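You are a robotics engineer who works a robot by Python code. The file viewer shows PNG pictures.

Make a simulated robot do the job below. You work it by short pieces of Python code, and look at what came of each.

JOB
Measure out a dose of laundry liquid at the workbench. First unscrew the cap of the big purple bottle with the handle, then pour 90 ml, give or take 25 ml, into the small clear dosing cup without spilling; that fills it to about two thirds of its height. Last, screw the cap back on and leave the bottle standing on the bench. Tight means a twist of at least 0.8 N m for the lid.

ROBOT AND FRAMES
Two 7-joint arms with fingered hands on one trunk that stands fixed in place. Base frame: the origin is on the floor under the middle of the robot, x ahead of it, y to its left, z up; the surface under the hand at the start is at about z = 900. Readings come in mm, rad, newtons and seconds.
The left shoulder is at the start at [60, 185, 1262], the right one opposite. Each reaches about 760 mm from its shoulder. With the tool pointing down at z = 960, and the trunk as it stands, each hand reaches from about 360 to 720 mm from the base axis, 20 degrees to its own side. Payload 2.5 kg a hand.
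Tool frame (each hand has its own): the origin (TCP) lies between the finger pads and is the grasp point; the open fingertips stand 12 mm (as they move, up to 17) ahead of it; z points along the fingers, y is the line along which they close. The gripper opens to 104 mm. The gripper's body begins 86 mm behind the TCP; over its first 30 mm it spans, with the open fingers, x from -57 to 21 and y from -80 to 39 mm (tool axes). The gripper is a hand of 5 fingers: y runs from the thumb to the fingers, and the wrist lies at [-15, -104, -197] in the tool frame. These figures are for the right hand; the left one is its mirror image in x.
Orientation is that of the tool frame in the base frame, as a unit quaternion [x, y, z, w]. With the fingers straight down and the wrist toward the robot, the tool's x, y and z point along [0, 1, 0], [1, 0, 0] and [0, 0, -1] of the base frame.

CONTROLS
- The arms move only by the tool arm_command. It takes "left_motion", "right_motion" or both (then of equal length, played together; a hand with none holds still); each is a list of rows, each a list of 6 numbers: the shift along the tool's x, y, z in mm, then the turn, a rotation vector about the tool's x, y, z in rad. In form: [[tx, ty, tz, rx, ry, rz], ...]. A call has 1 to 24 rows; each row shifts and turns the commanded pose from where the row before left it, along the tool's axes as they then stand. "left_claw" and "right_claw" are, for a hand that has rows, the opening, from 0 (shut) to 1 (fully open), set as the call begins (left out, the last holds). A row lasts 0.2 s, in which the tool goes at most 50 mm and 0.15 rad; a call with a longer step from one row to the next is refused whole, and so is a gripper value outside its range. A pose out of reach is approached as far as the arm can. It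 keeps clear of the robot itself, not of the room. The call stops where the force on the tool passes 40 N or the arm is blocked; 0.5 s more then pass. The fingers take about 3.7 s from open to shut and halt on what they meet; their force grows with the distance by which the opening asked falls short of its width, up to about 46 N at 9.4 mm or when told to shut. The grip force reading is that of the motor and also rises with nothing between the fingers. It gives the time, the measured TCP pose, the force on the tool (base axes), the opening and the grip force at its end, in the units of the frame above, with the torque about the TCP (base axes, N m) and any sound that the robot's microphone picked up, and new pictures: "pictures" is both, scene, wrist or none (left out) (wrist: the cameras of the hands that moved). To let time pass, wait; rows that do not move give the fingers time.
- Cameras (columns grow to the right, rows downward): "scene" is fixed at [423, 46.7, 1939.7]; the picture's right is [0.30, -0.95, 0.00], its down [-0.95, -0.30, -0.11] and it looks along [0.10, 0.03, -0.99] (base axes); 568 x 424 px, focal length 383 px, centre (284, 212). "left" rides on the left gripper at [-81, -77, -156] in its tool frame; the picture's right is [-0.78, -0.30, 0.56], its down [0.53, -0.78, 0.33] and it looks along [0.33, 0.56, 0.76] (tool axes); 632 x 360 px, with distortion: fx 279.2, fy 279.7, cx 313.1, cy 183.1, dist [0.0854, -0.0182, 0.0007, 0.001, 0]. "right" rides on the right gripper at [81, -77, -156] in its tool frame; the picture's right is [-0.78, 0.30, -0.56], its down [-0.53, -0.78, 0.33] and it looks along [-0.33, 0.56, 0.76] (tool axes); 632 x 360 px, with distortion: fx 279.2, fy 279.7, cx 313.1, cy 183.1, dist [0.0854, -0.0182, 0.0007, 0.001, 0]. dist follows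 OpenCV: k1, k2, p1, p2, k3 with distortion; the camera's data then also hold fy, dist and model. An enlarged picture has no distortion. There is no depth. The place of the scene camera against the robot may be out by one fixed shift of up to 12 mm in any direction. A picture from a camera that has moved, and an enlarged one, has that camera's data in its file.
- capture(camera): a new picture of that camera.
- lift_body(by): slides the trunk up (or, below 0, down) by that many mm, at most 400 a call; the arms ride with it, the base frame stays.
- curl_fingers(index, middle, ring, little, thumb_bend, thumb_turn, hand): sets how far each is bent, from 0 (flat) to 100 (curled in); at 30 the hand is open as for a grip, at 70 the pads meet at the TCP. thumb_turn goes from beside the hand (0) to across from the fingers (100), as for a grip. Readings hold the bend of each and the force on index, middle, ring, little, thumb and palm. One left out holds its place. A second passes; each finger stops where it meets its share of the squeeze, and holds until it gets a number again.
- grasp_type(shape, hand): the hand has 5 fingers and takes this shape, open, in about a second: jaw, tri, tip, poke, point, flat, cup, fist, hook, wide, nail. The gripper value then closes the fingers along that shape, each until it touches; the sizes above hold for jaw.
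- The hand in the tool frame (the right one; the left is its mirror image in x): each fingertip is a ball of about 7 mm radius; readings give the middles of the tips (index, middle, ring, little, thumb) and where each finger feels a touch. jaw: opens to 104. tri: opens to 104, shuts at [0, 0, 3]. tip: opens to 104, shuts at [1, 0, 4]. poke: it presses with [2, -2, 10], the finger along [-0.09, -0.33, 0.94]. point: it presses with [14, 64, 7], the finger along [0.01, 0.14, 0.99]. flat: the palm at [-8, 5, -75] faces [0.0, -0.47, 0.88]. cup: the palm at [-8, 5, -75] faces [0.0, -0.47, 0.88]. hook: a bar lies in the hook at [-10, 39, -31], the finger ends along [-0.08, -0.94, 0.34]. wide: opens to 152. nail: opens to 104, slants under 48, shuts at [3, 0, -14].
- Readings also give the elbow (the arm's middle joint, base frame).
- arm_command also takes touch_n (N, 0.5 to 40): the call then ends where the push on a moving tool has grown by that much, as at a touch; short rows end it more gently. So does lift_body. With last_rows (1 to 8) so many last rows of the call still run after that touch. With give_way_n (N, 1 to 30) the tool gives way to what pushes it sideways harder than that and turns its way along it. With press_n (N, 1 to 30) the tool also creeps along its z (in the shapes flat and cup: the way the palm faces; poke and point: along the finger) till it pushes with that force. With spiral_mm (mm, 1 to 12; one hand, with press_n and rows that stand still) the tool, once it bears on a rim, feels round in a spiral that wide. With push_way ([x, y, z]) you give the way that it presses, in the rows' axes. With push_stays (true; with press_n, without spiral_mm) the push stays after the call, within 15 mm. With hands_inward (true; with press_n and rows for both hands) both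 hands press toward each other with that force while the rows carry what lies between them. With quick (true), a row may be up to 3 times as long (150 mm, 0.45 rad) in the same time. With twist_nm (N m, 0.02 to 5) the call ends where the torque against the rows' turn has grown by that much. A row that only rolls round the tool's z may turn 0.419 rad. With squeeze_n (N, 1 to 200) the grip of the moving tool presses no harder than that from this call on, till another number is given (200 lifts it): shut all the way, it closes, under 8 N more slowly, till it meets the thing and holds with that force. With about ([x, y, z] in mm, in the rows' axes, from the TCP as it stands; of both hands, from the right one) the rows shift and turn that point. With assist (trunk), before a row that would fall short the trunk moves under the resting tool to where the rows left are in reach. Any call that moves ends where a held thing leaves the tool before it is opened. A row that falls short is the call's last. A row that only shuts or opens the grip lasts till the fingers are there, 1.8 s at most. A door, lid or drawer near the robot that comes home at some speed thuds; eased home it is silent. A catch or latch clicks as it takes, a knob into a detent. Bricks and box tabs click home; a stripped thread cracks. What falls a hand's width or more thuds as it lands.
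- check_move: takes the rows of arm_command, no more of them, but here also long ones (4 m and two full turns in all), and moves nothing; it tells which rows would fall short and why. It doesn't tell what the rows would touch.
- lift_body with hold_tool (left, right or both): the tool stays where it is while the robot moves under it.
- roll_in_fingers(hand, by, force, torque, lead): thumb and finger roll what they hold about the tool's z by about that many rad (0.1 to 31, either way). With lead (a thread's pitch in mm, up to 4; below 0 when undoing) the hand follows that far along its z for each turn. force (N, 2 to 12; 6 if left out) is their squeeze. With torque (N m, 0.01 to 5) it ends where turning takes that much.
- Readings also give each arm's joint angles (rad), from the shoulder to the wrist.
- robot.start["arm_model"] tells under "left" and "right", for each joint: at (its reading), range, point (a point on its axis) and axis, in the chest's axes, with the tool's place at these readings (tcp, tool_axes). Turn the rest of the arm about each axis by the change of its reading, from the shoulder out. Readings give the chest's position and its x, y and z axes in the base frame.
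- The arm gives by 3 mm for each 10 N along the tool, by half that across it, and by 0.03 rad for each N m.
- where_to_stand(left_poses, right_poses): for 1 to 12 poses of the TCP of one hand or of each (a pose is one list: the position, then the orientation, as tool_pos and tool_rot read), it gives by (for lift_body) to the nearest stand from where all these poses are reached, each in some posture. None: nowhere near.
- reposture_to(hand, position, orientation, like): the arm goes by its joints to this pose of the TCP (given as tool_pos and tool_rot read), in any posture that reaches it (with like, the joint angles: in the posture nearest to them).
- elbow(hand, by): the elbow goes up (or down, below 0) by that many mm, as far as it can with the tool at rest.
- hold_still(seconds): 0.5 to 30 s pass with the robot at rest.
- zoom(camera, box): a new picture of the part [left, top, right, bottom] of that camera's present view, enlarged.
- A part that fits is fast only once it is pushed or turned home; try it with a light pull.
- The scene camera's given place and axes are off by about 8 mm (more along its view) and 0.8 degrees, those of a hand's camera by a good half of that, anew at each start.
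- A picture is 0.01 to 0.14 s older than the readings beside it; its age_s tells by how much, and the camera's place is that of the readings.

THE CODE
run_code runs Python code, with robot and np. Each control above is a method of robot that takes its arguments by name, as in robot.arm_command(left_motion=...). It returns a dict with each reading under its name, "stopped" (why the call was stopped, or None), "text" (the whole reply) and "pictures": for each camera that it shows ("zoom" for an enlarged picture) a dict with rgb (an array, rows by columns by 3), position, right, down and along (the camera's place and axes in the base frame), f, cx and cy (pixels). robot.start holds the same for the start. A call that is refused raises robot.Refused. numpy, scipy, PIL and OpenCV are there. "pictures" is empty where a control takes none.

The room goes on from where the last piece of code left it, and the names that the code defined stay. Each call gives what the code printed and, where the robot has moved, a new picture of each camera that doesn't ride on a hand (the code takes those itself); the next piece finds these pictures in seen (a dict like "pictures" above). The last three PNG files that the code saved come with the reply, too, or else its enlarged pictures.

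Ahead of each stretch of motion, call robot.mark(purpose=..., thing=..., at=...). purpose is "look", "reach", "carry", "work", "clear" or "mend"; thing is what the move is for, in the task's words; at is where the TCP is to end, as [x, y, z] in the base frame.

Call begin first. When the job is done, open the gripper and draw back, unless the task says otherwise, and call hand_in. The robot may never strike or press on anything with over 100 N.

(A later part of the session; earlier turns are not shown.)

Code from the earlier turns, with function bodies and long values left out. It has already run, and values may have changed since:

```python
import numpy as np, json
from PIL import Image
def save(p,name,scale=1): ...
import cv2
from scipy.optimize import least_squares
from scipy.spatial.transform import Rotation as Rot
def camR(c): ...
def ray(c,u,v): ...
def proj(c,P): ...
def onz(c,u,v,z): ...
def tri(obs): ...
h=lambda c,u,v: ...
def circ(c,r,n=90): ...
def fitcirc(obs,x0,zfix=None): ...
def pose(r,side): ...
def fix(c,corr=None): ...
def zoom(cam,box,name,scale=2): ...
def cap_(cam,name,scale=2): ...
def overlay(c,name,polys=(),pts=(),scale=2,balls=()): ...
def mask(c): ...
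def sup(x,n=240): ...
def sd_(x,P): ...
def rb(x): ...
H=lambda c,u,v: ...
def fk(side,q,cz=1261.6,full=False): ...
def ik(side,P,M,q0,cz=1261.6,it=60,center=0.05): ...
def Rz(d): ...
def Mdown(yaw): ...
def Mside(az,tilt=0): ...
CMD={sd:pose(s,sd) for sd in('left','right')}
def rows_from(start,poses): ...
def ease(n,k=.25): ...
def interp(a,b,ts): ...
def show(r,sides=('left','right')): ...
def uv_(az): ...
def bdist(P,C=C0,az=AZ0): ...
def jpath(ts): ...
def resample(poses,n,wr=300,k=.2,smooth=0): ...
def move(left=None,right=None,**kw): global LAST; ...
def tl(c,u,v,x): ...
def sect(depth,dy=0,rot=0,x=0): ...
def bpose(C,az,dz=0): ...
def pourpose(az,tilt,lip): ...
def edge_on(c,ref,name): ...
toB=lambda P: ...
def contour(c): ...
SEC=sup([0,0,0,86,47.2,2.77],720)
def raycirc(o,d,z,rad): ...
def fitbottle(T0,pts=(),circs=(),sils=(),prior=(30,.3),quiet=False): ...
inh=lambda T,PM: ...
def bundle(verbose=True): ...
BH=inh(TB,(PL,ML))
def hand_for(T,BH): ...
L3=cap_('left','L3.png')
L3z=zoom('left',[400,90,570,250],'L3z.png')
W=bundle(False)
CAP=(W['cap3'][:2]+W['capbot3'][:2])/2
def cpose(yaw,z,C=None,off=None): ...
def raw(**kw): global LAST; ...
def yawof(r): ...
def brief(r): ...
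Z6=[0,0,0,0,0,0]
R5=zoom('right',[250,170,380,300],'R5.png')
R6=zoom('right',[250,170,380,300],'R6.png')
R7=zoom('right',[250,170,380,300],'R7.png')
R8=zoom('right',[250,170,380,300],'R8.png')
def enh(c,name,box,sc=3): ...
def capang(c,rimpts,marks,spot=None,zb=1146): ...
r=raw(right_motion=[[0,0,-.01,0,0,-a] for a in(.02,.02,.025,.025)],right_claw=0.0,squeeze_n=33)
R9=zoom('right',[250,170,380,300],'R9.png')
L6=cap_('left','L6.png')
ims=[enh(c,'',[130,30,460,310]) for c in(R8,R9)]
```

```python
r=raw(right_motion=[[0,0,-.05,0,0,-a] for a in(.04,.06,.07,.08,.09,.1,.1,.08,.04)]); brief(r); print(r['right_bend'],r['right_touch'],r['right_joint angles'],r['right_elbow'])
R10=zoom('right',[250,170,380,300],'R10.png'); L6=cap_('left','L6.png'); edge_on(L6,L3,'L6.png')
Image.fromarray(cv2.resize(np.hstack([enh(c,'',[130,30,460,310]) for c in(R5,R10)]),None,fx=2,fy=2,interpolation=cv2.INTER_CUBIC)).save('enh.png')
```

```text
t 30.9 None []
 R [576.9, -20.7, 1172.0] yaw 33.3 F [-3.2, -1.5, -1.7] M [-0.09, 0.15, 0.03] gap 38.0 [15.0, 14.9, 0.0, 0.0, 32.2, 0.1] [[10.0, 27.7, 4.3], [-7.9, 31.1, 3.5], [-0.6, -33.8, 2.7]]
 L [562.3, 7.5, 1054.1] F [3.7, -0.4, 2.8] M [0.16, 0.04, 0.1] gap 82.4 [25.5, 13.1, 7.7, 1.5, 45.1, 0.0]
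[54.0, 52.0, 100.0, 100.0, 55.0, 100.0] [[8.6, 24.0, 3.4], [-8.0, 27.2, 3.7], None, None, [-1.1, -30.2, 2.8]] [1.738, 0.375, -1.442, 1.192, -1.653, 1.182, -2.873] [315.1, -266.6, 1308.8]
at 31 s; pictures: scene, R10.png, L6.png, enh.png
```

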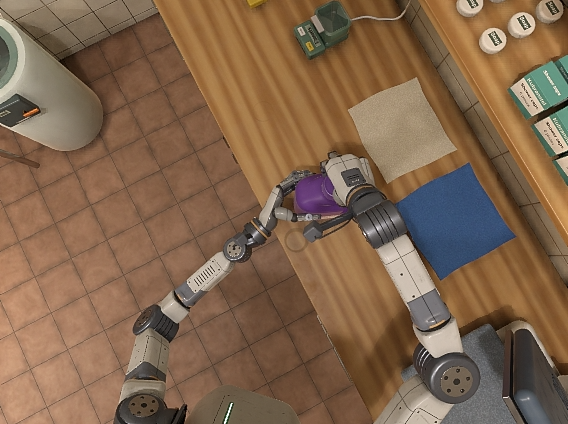

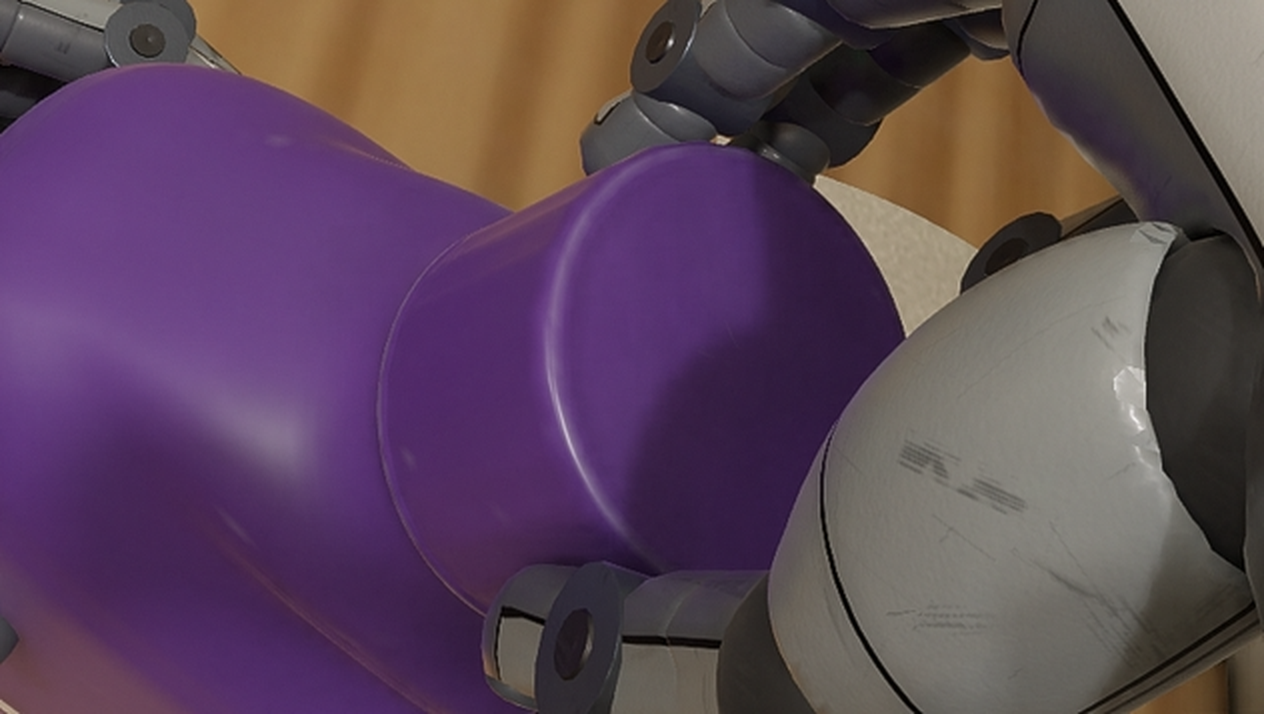

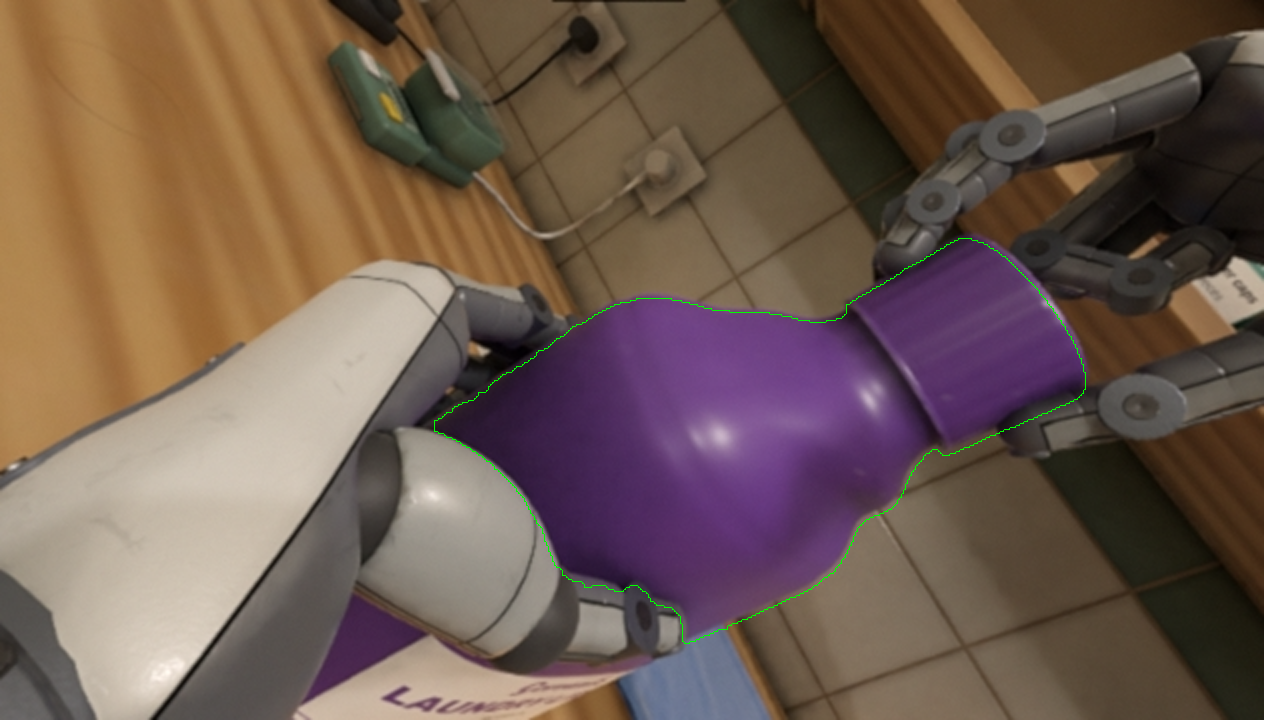

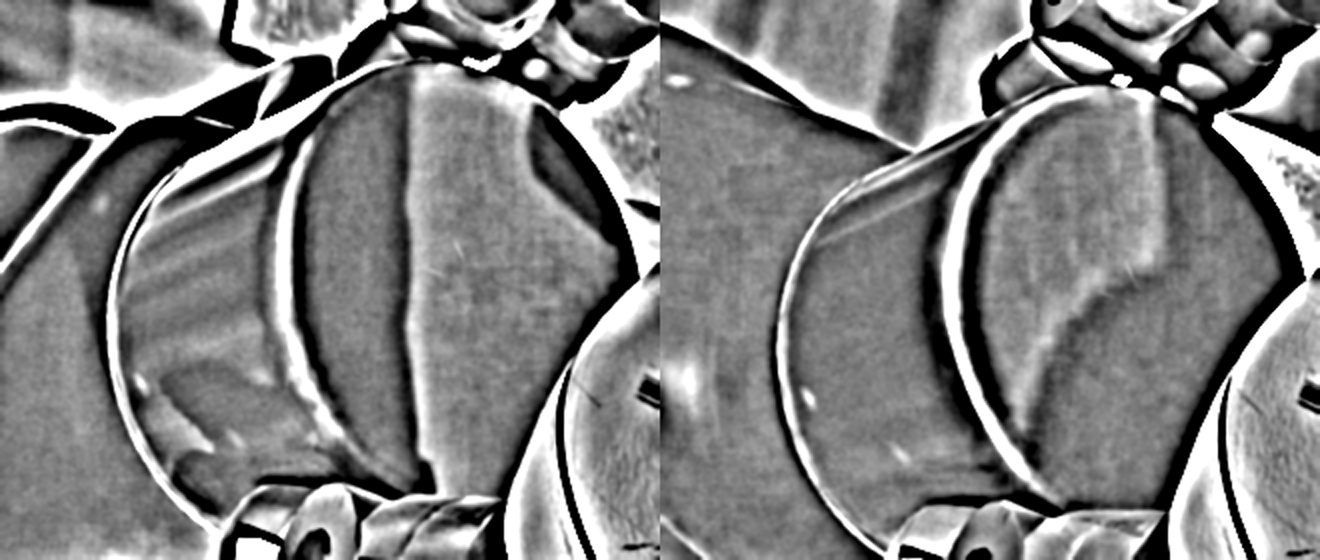

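```python
def turnrows(deg,n,dxyz=(0,0,0),k=.3):
    P,M=CMD['right']; ps=[(P+np.array(dxyz,float)*t,M@Rz(-deg*t)) for t in ease(n,k)]
    return rows_from((P,M),ps)
def unscrew_stroke(shift=(0,0,0),rise=1.0):
    r=raw(right_motion=[Z6,Z6]+turnrows(-90,14 if np.any(shift) else 8,shift,k=.2),right_claw=.69); brief(r)
    if r['stopped']: return r
    r=raw(right_motion=[Z6]+turnrows(90,13,(0,0,rise),k=.15),right_claw=0.0,squeeze_n=22,twist_nm=.8); brief(r); return r
r=unscrew_stroke((-.5,-1.0,0))
La=zoom('left',[400,90,570,250],'La.png')
if not r['stopped'] and np.linalg.norm(r['right_force'])<8: r=unscrew_stroke()
Lb2=zoom('left',[400,90,570,250],'Lb2.png'); edge_on(La,L3z,'La.png'); edge_on(Lb2,L3z,'Lb2.png')
R11=zoom('right',[250,170,380,300],'R11.png')
```

```text
t 35.9 None []
 R [579.8, -23.6, 1173.1] yaw -57.0 F [0.5, -0.6, 0.6] M [-0.02, -0.01, 0.03] gap 72.5 [0.1, 0.0, 0.1, 0.0, 0.0, 0.0] [[8.8, 43.8, 3.9], [-9.4, 42.7, 4.2], [0.4, -42.6, 3.3]]
 L [562.1, 7.9, 1054.0] F [0.0, -1.3, 1.2] M [0.29, -0.05, 0.0] gap 82.5 [22.1, 12.3, 5.8, 6.4, 46.7, 0.0]
t 40.1 None []
 R [577.1, -23.4, 1174.4] yaw 32.9 F [-3.6, 1.5, -0.2] M [-0.13, 0.14, -0.07] gap 46.0 [10.4, 9.6, 0.0, 0.1, 22.5, 0.1] [[10.0, 31.1, 4.2], [-7.9, 32.3, 3.7], [0.7, -32.9, 4.1]]
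 L [563.4, 8.8, 1051.4] F [4.7, -1.9, -0.9] M [0.29, -0.01, 0.07] gap 82.7 [23.3, 12.4, 5.7, 6.9, 44.9, 0.0]
t 44.0 None []
 R [578.5, -23.3, 1173.6] yaw -57.0 F [0.7, -0.1, 0.4] M [0.02, -0.01, 0.01] gap 73.1 [0.0, 0.1, 0.0, 0.0, 0.1, 0.1] [[9.5, 43.3, 3.8], [-8.9, 43.9, 4.4], [0.0, -44.7, 2.3]]
 L [561.9, 8.7, 1051.5] F [0.8, 0.1, -0.4] M [0.3, -0.12, 0.01] gap 82.8 [23.0, 12.1, 5.5, 7.2, 46.3, 0.0]
t 48.3 None []
 R [578.0, -23.7, 1175.6] yaw 33.1 F [-3.1, 1.0, -1.1] M [-0.07, 0.08, -0.08] gap 45.1 [9.2, 9.3, 0.0, 0.0, 22.2, 0.1] [[8.8, 29.8, 3.9], [-9.5, 30.4, 4.4], [2.3, -34.2, 2.9]]
 L [563.0, 8.3, 1053.0] F [3.1, -2.0, 0.8] M [0.2, 0.04, 0.1] gap 82.8 [23.8, 12.5, 5.7, 7.2, 45.7, 0.0]
at 48 s; pictures: scene, La.png, Lb2.png, R11.png
```

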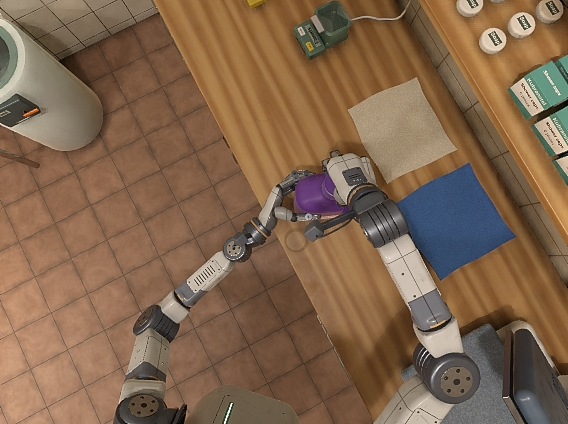

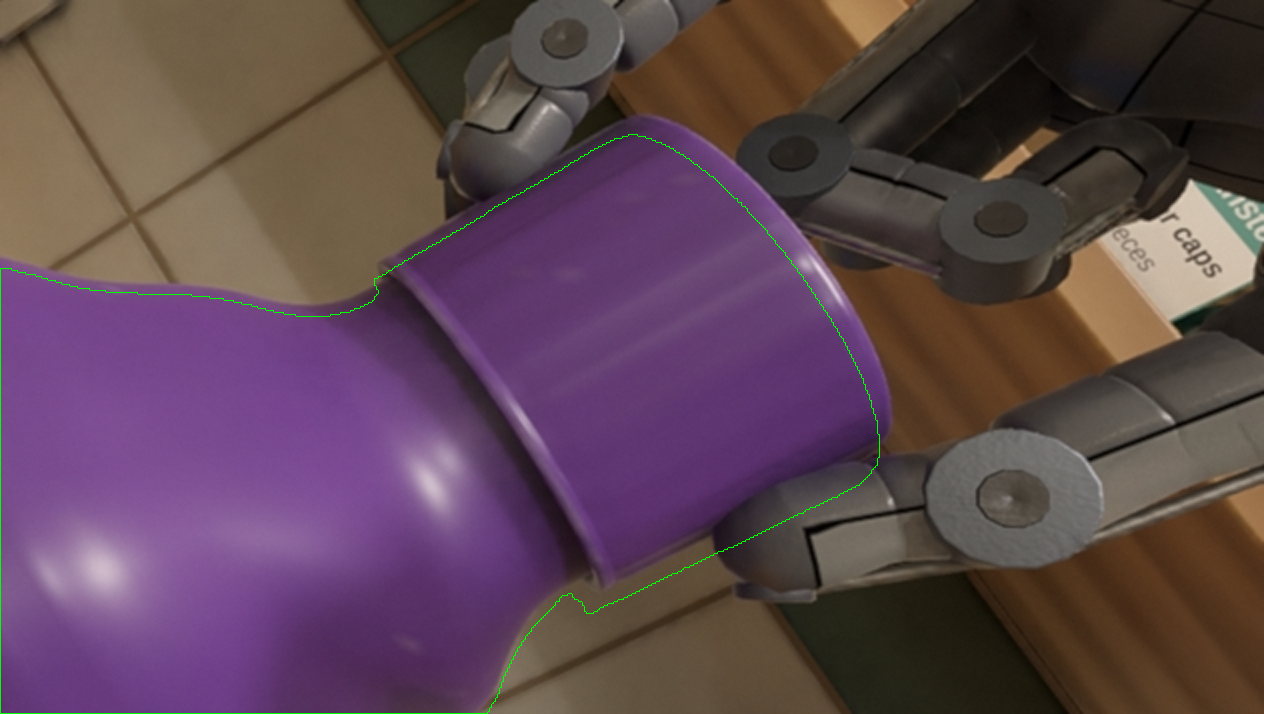

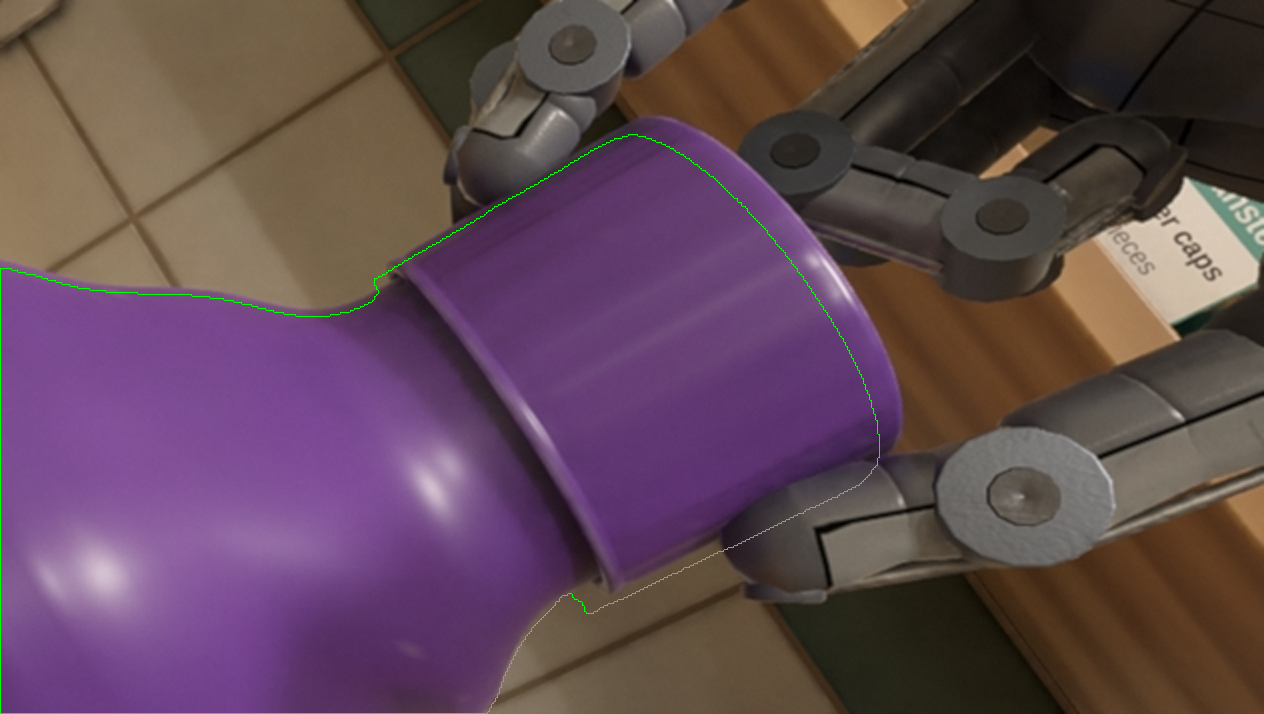

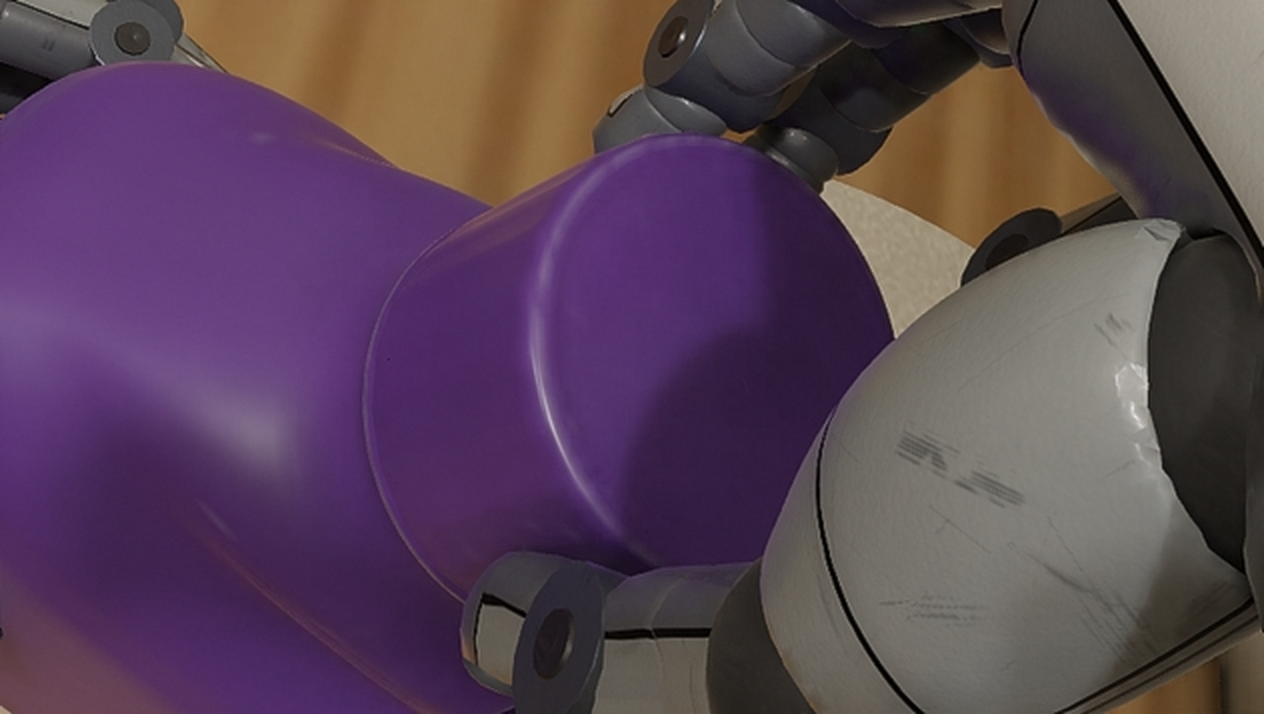

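```python
r=raw(right_motion=[[0,0,-1.5,0,0,0]]*4,touch_n=4); brief(r)
La=zoom('left',[400,90,570,250],'La.png'); edge_on(La,Lb2,'La.png')
```

```text
t 49.7 stopped in row 4 (right hand): the force on the tool changed by as much as was asked; the commanded pose now lies on the row's line, as far along as the tool got []
 R [578.0, -22.6, 1175.7] yaw 33.3 F [-2.3, 2.2, -1.3] M [-0.01, 0.05, -0.06] gap 44.9 [9.4, 10.9, 0.1, 0.0, 21.8, 0.1] [[8.8, 29.8, 3.9], [-8.8, 31.6, 4.5], [0.5, -32.3, 3.0]]
 L [563.2, 7.8, 1053.5] F [0.5, -1.5, -2.6] M [0.21, 0.03, 0.06] gap 82.4 [22.9, 12.4, 5.2, 8.3, 47.5, 0.1]
at 50 s; pictures: scene, La.png
```

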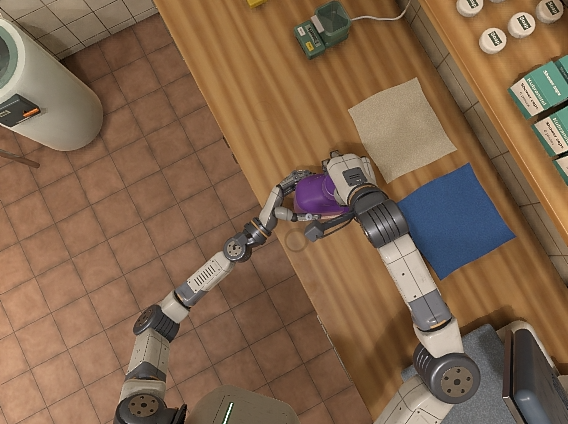

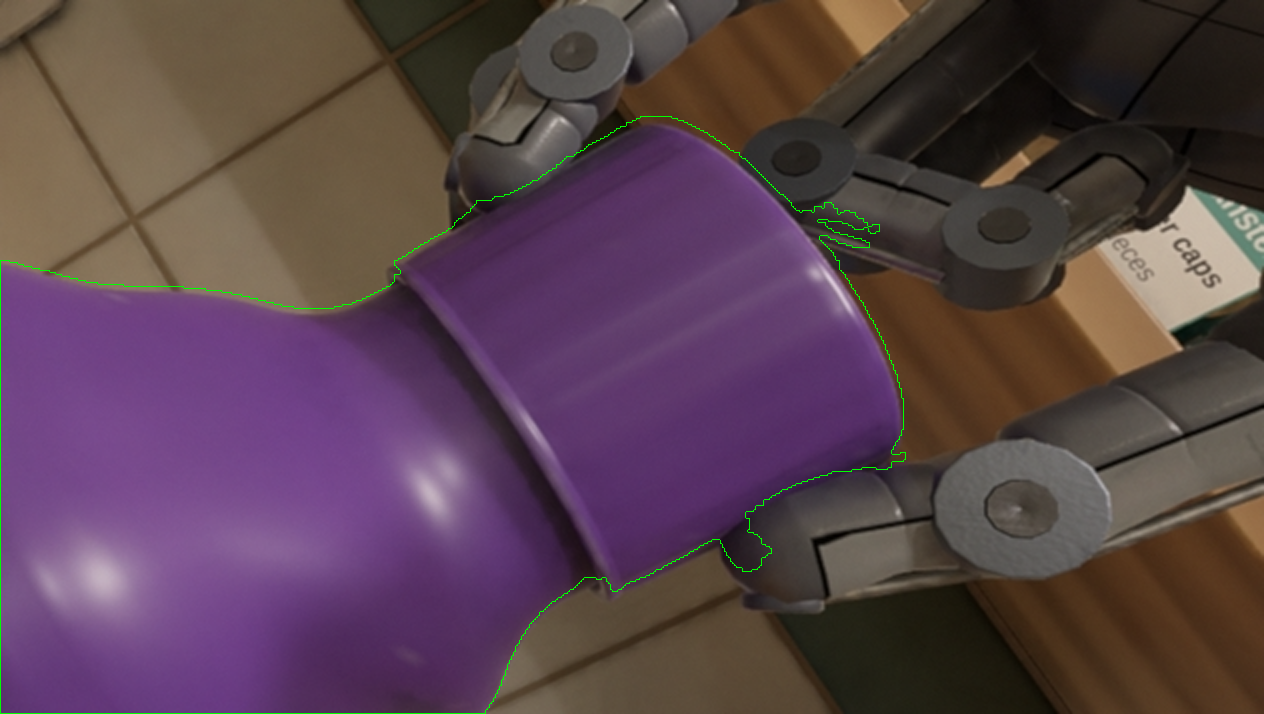

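```python
def unscrew_stroke(shift=(0,0,0),rise=1.0):
    r=raw(right_motion=[Z6]+turnrows(-90,14 if np.any(shift) else 8,shift,k=.2),right_claw=.69); brief(r)
    if r['stopped']: return r
    r=raw(right_motion=[Z6]+turnrows(90,13,(0,0,rise),k=.15),right_claw=0.0,squeeze_n=22,twist_nm=.8); brief(r); return r
r=unscrew_stroke(rise=3.5)
La=zoom('left',[400,90,570,250],'La.png'); edge_on(La,Lb2,'La.png')
```

```text
t 52.6 None []
 R [579.5, -22.2, 1174.6] yaw -57.1 F [-0.3, -0.3, 0.6] M [0.04, 0.01, 0.02] gap 72.5 [0.1, 0.0, 0.0, 0.1, 0.0, 0.0] [[8.0, 43.4, 4.4], [-9.0, 42.7, 4.1], [0.6, -43.7, 3.0]]
 L [562.3, 9.0, 1054.4] F [-1.3, -0.2, -5.5] M [0.24, 0.04, -0.04] gap 82.3 [22.1, 11.5, 5.6, 8.5, 47.6, 0.0]
t 56.8 None []
 R [576.5, -23.1, 1178.5] yaw 33.0 F [-1.1, -0.1, 0.8] M [0.01, 0.07, -0.02] gap 46.3 [10.2, 10.4, 0.0, 0.0, 22.0, 0.0] [[9.8, 30.8, 3.2], [-9.2, 32.9, 4.4], [0.9, -32.8, 2.5]]
 L [565.7, 8.4, 1051.8] F [2.6, -0.7, -5.5] M [0.25, 0.08, 0.15] gap 82.1 [23.5, 12.0, 5.9, 8.4, 45.5, 0.0]
at 57 s; pictures: scene, La.png
```

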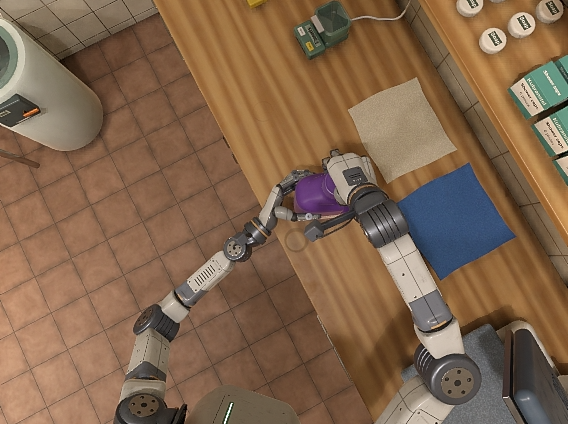

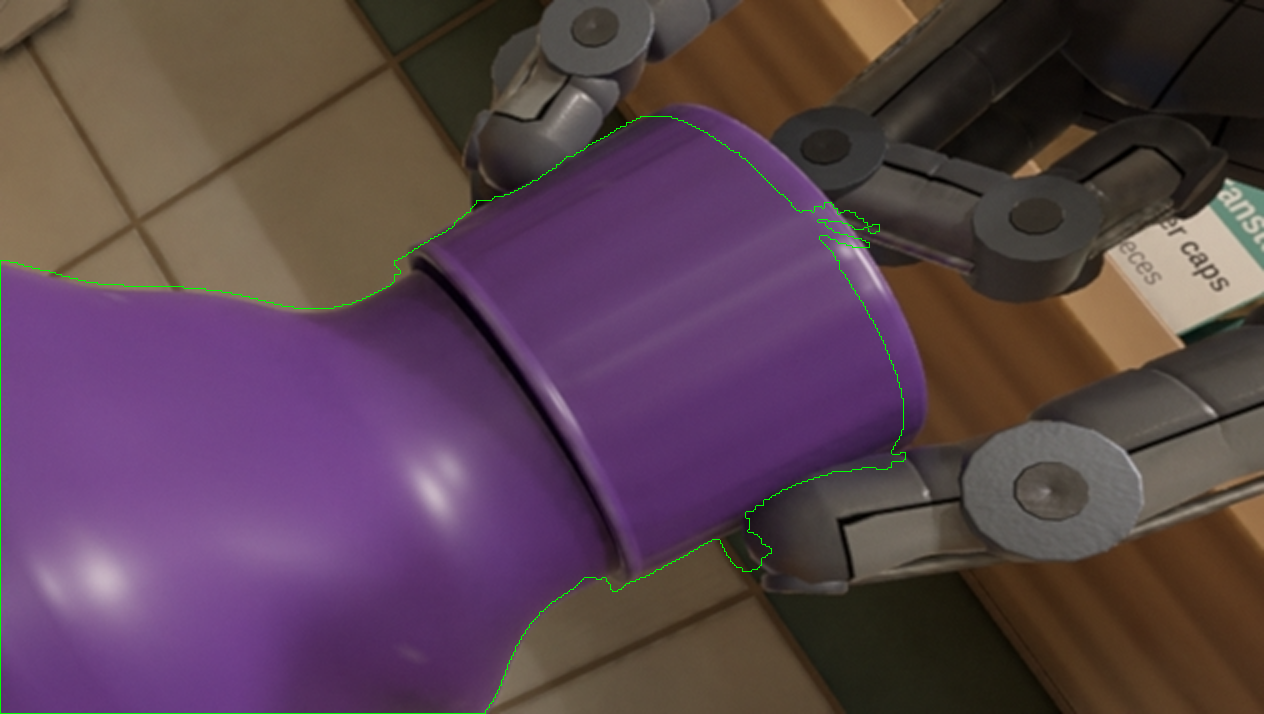

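```python
r_off=r; L_off=La; R_off=zoom('right',[250,170,380,300],'R_off.png')
robot.mark(purpose='carry',thing='cap of the purple bottle',at=(CMD['right'][0]+[0,0,42]).tolist())
r=raw(right_motion=[[0,0,-d,0,0,0] for d in(2,3,4,5,5,5,5,5,5,3)],touch_n=4); brief(r)
La=zoom('left',[400,60,632,250],'La.png'); Ra=zoom('right',[200,150,380,320],'Ra.png')
```

```text
t 59.8 None []
 R [577.1, -25.3, 1219.8] yaw 32.9 F [0.3, -0.2, 0.6] M [-0.01, 0.05, 0.0] gap 46.0 [10.2, 11.7, 0.0, 0.0, 21.1, 0.0] [[9.8, 30.8, 3.2], [-9.2, 32.9, 4.4], [0.0, -31.7, 2.8]]
 L [562.4, 7.7, 1052.5] F [0.3, 0.8, -6.8] M [0.27, -0.02, -0.01] gap 82.1 [22.3, 11.6, 5.8, 9.0, 46.8, 0.1]
at 60 s; pictures: scene, R_off.png, La.png, Ra.png
```

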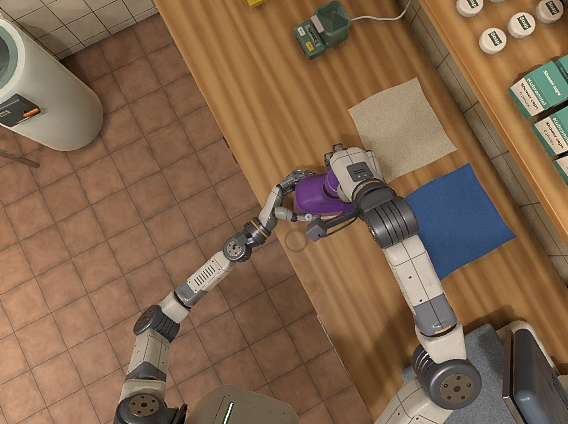

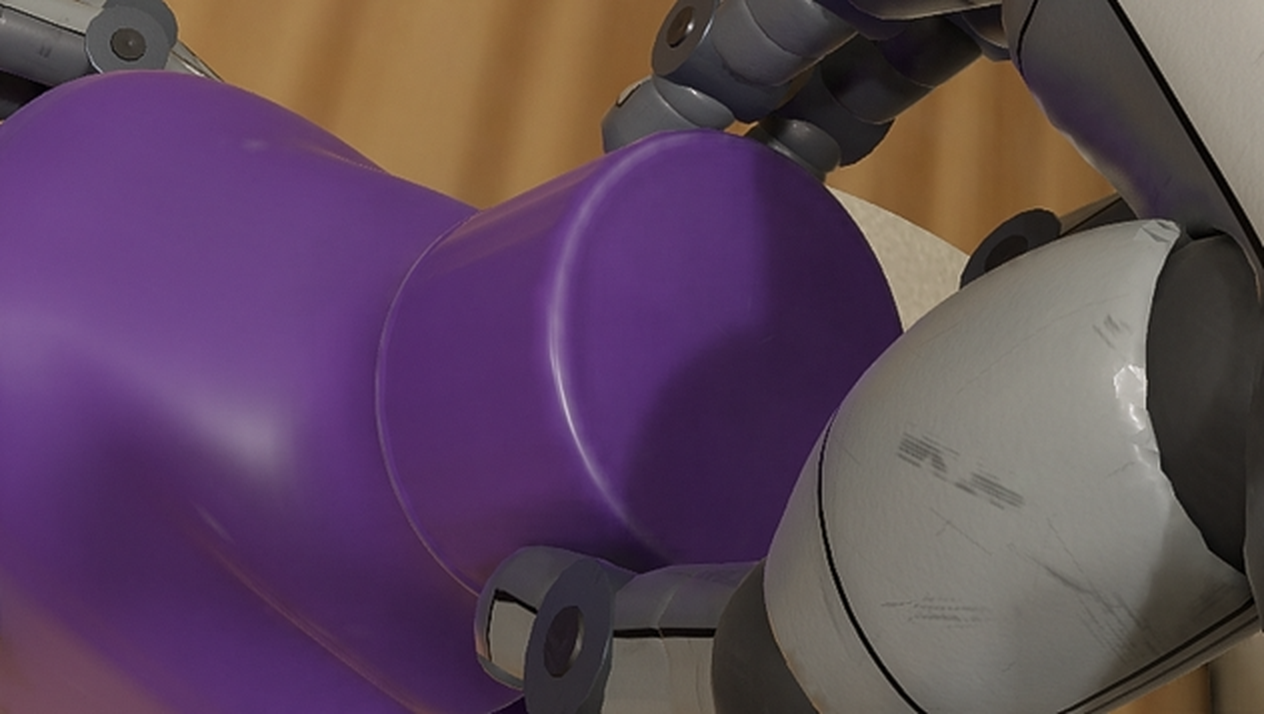

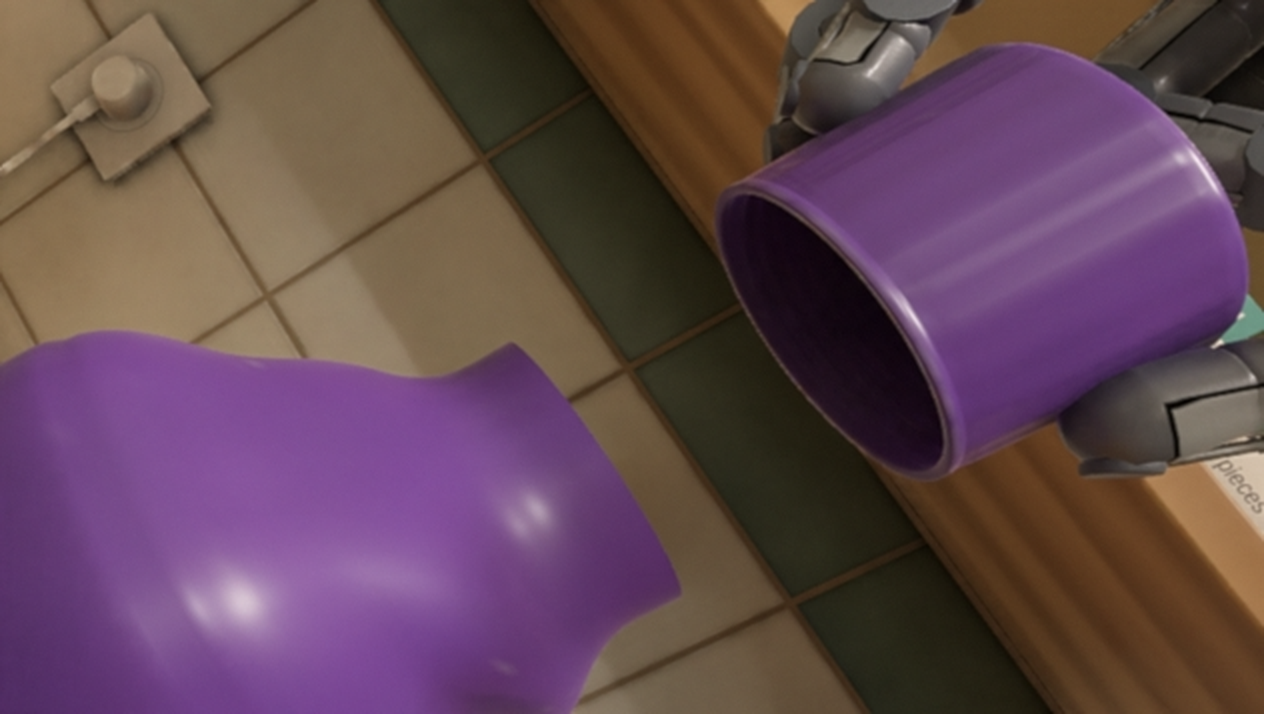

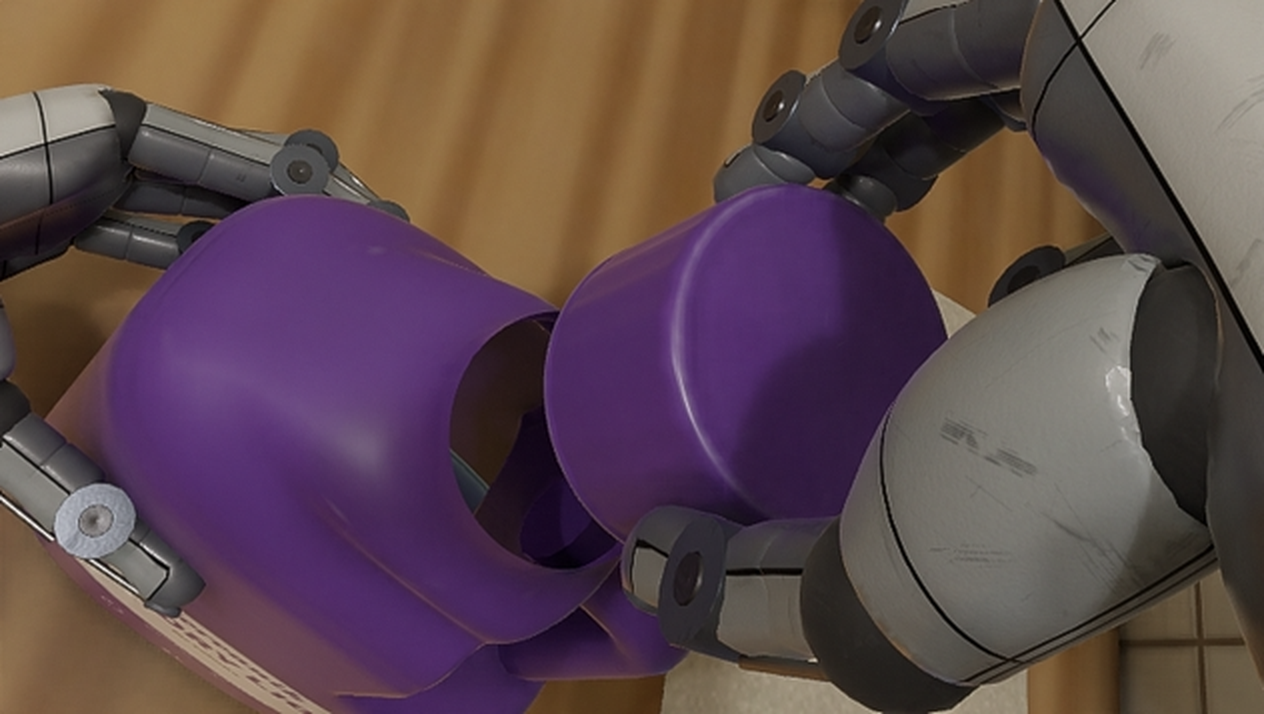

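```python
r_up=r; L_up=La; R_up=Ra
mouthR=[(449,440),(462,372),(500,330),(470,512),(520,558),(570,570)]
mouthL=[(513,343),(682,592),(585,425),(640,510)]
def fitc3(obs,x0,tilt=False):
    rs=[ray(fix(c),u/2,v/2) for c,l in obs for u,v in l]
    def res(x):
        M=Rot.from_rotvec([x[4],x[5],0]).as_matrix() if tilt else np.eye(3)
        return [raycirc(M.T@(o-x[:3]),M.T@d,0,x[3]) for o,d in rs]
    f=least_squares(res,np.r_[x0,[0,0] if tilt else []],x_scale='jac'); return f.x,np.round(f.fun,1)
mo=fitc3([(Ra,mouthR),(La,mouthL)],[578,-24,1152,27.5]); print(mo)
capo=fitc3([(Ra,[(544,385),(565,300),(560,475),(600,528)]),(La,[(716,225),(745,180),(800,203),(900,293),(960,420),(930,480),(850,441),(760,337)])],[577,-25,1195,29.3],True); print(capo)
PL,ML=pose(r,'left'); TBn=(PL+ML@BH[0],ML@BH[1]); print(TBn, TBn[0]+TBn[1]@[0,0,252])
for z in(1090,1060,1040,1020,1000,980,960):
    print(z,[np.round(TBn[1].T@(onz(fix(Ra),u/2,v/2,z)-TBn[0])) for u,v in((453,452),(490,488))])
Rm_=zoom('right',[235,220,300,290],'Rm.png')
a=np.asarray(Rm_['rgb']).astype(float); Image.fromarray((255*(a/255)**.55).astype(np.uint8)).resize((1264,714)).save('Rm.png')
```

```text
(array([ 577.958,  -24.18 , 1152.473,   26.002]), array([ 0.2, -0.3, -0. ,  0.1,  0.1, -0.1, -0.2,  0.2, -0. , -0.1]))
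(array([ 580.343,  -24.23 , 1195.03 ,   28.979,    0.024,    0.02 ]), array([ 0.3,  0.1, -0.4, -0.2, -0. ,  0.2, -0.3,  0.3, -0.1, -0.2,  0. ,  0. ]))
(array([581.954, -28.477, 897.614]), array([[ 0.43 ,  0.903, -0.009],
       [-0.903,  0.43 ,  0.011],
       [ 0.014,  0.003,  1.   ]])) [ 579.753  -25.611 1149.588]
1090 [array([ -6.,   3., 192.]), array([  7.,   1., 192.])]
1060 [array([  2.,  13., 162.]), array([ 16.,  11., 162.])]
1040 [array([  7.,  20., 142.]), array([ 22.,  17., 142.])]
1020 [array([ 12.,  26., 122.]), array([ 28.,  24., 122.])]
1000 [array([ 17.,  33., 102.]), array([ 34.,  30., 102.])]
980 [array([22., 40., 82.]), array([40., 37., 82.])]
960 [array([27., 46., 62.]), array([46., 43., 62.])]
at 60 s; pictures: Rm.png
```

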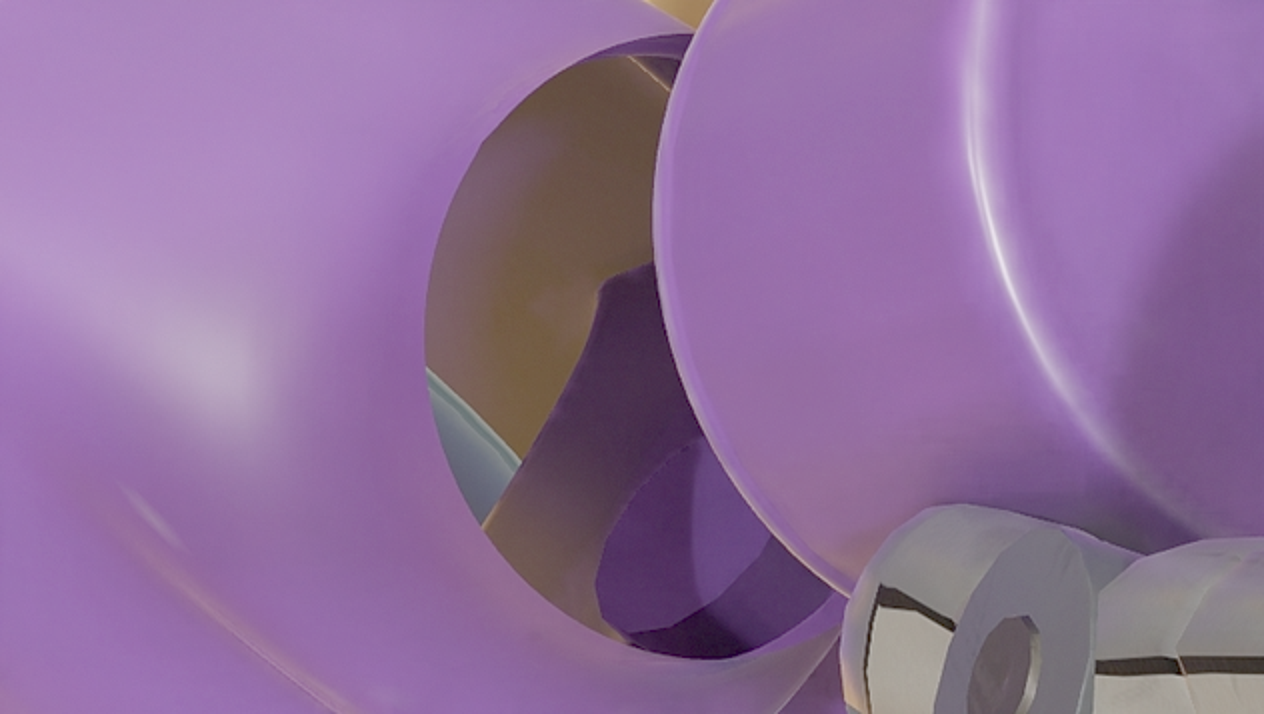

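```python
ZM=252.5; RM=26.
TBs=(mo[0][:3]-TBn[1]@[0,0,ZM],TBn[1]); BH=inh(TBs,(PL,ML)); L_stand=(PL,ML)
CUP=W['rim'][:2].copy(); ZR=W['rim'][2]; print(CUP,ZR,BH[0]+BH[1]@[0,0,ZM])
# interior model
g=np.stack(np.meshgrid(np.arange(-85,85,2.)+1,np.arange(-47,47,1.)+.5,np.arange(2,252,2.)+1,indexing='ij'),-1).reshape(-1,3)
def prof(z): return np.interp(z,[0,195,212,228,242,253],[83.5,83.5,62,38,26,25]),np.interp(z,[0,195,212,228,242,253],[45.5,45.5,38,31,26,25]),np.interp(z,[195,242],[2.8,2])
a_,b_,e_=prof(g[:,2]); ins=(np.abs(g[:,0]/a_)**e_+np.abs(g[:,1]/b_)**e_)<1
for nm,m in(('full',ins),('cut',ins&~((g[:,2]>100)&(g[:,0]>35)))):
    G=g[m]; print(nm,len(G)*4/1000,[(t,int((((G[:,2]-ZM)*np.cos(np.radians(t))-(G[:,1]-25)*np.sin(np.radians(t)))<0).sum()*4/1000)) for t in(65,70,74,78,80,82,83,84,85,86,88,90)])
SURF=np.concatenate([np.c_[sup([0,0,0,prof(z)[0]+2,prof(z)[1]+2,prof(z)[2]],80),np.full(80,z)] for z in np.r_[np.arange(0,250,8.),252]]+[np.c_[SEC[::12]*k,np.zeros(60)] for k in(.25,.5,.75)])
def Tpour(az,tilt,lip):
    M=Rz(az)@Rot.from_euler('x',-tilt,degrees=True).as_matrix(); return (np.array(lip,float)-M@[0,RM,ZM],M)
def clear(T):
    Q=SURF@T[1].T+T[0]; dc=np.hypot(np.maximum(np.hypot(*(Q[:,:2]-CUP).T)-32,0),np.maximum(Q[:,2]-ZR,0)).min()
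    db=np.hypot(np.maximum((378-(Q[:,0]-Q[:,1]))/1.414,0),np.maximum(Q[:,2]-900,0)).min()
    dr=np.hypot(np.maximum(np.hypot(*(Q[:,:2]-RWAIT[:2]).T)-50,0),np.maximum(RWAIT[2]-26-Q[:,2],0)).min()
    return round(dc),round(db),round(dr)
RWAIT=np.array([590.,-95,1290])
def swing(AZP,n=24):
    d=uv_(AZP)[1]
    keys=[TBs,(TBs[0]+[0,0,25],TBs[1]),Tpour(-69,9,[612,-15,1222]),Tpour(-76,24,[572,-2,1228]),Tpour(-86,42,[505,10,1172]),Tpour(AZP,58,np.r_[CUP,1100]+d*2),Tpour(AZP,70,np.r_[CUP,1030]-d*10)]
    return resample([hand_for(T,BH) for T in keys],n,wr=200,k=.25,smooth=2)
for AZP in(-90,-97):
    path=swing(AZP); d=uv_(AZP)[1]
    more=[hand_for(Tpour(AZP,t,np.r_[CUP,992]-d*10),BH) for t in(78,84,88,95)]
    print(AZP,robot.check_move(left_motion=rows_from(L_stand,path+more))['text'].split('\n')[0])
    q=np.array(r['left_joint angles'])
    for i,(P_,M_) in enumerate(path+more):
        q,e,pts=ik('left',P_,M_,q,it=12,center=0.02)
        if i%2 or i>23: print(np.round(P_),np.round(q,2),round(e,1),np.round(pts[3]),clear((P_+M_@BH[0],M_@BH[1])))
print(robot.check_move(right_motion=rows_from(CMD['right'],[(RWAIT,CMD['right'][1])]))['text'].split('\n')[0], ik('right',RWAIT,CMD['right'][1],r['right_joint angles'],center=0)[::2])
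```

```text
[455.908  17.413] 971.2913658738994 [-97.158   1.141  42.567]
full 2876.848 [(65, 2401), (70, 2198), (74, 1944), (78, 1593), (80, 1409), (82, 1227), (83, 1136), (84, 1046), (85, 957), (86, 867), (88, 691), (90, 521)]
cut 2498.608 [(65, 2114), (70, 1957), (74, 1742), (78, 1429), (80, 1264), (82, 1100), (83, 1018), (84, 937), (85, 857), (86, 776), (88, 617), (90, 463)]
Traceback (most recent call last):
  File "code42", line 27, in <module>
    print(AZP,robot.check_move(left_motion=rows_from(L_stand,path+more))['text'].split('\n')[0])
              ~~~~~~~~~~~~~~~~^^^^^^^^^^^^^^^^^^^^^^^^^^^^^^^^^^^^^^^^^^
Refused: the rows must be a list of 1 to 24 entries
at 60 s; pictures: none, as the robot has not moved
```

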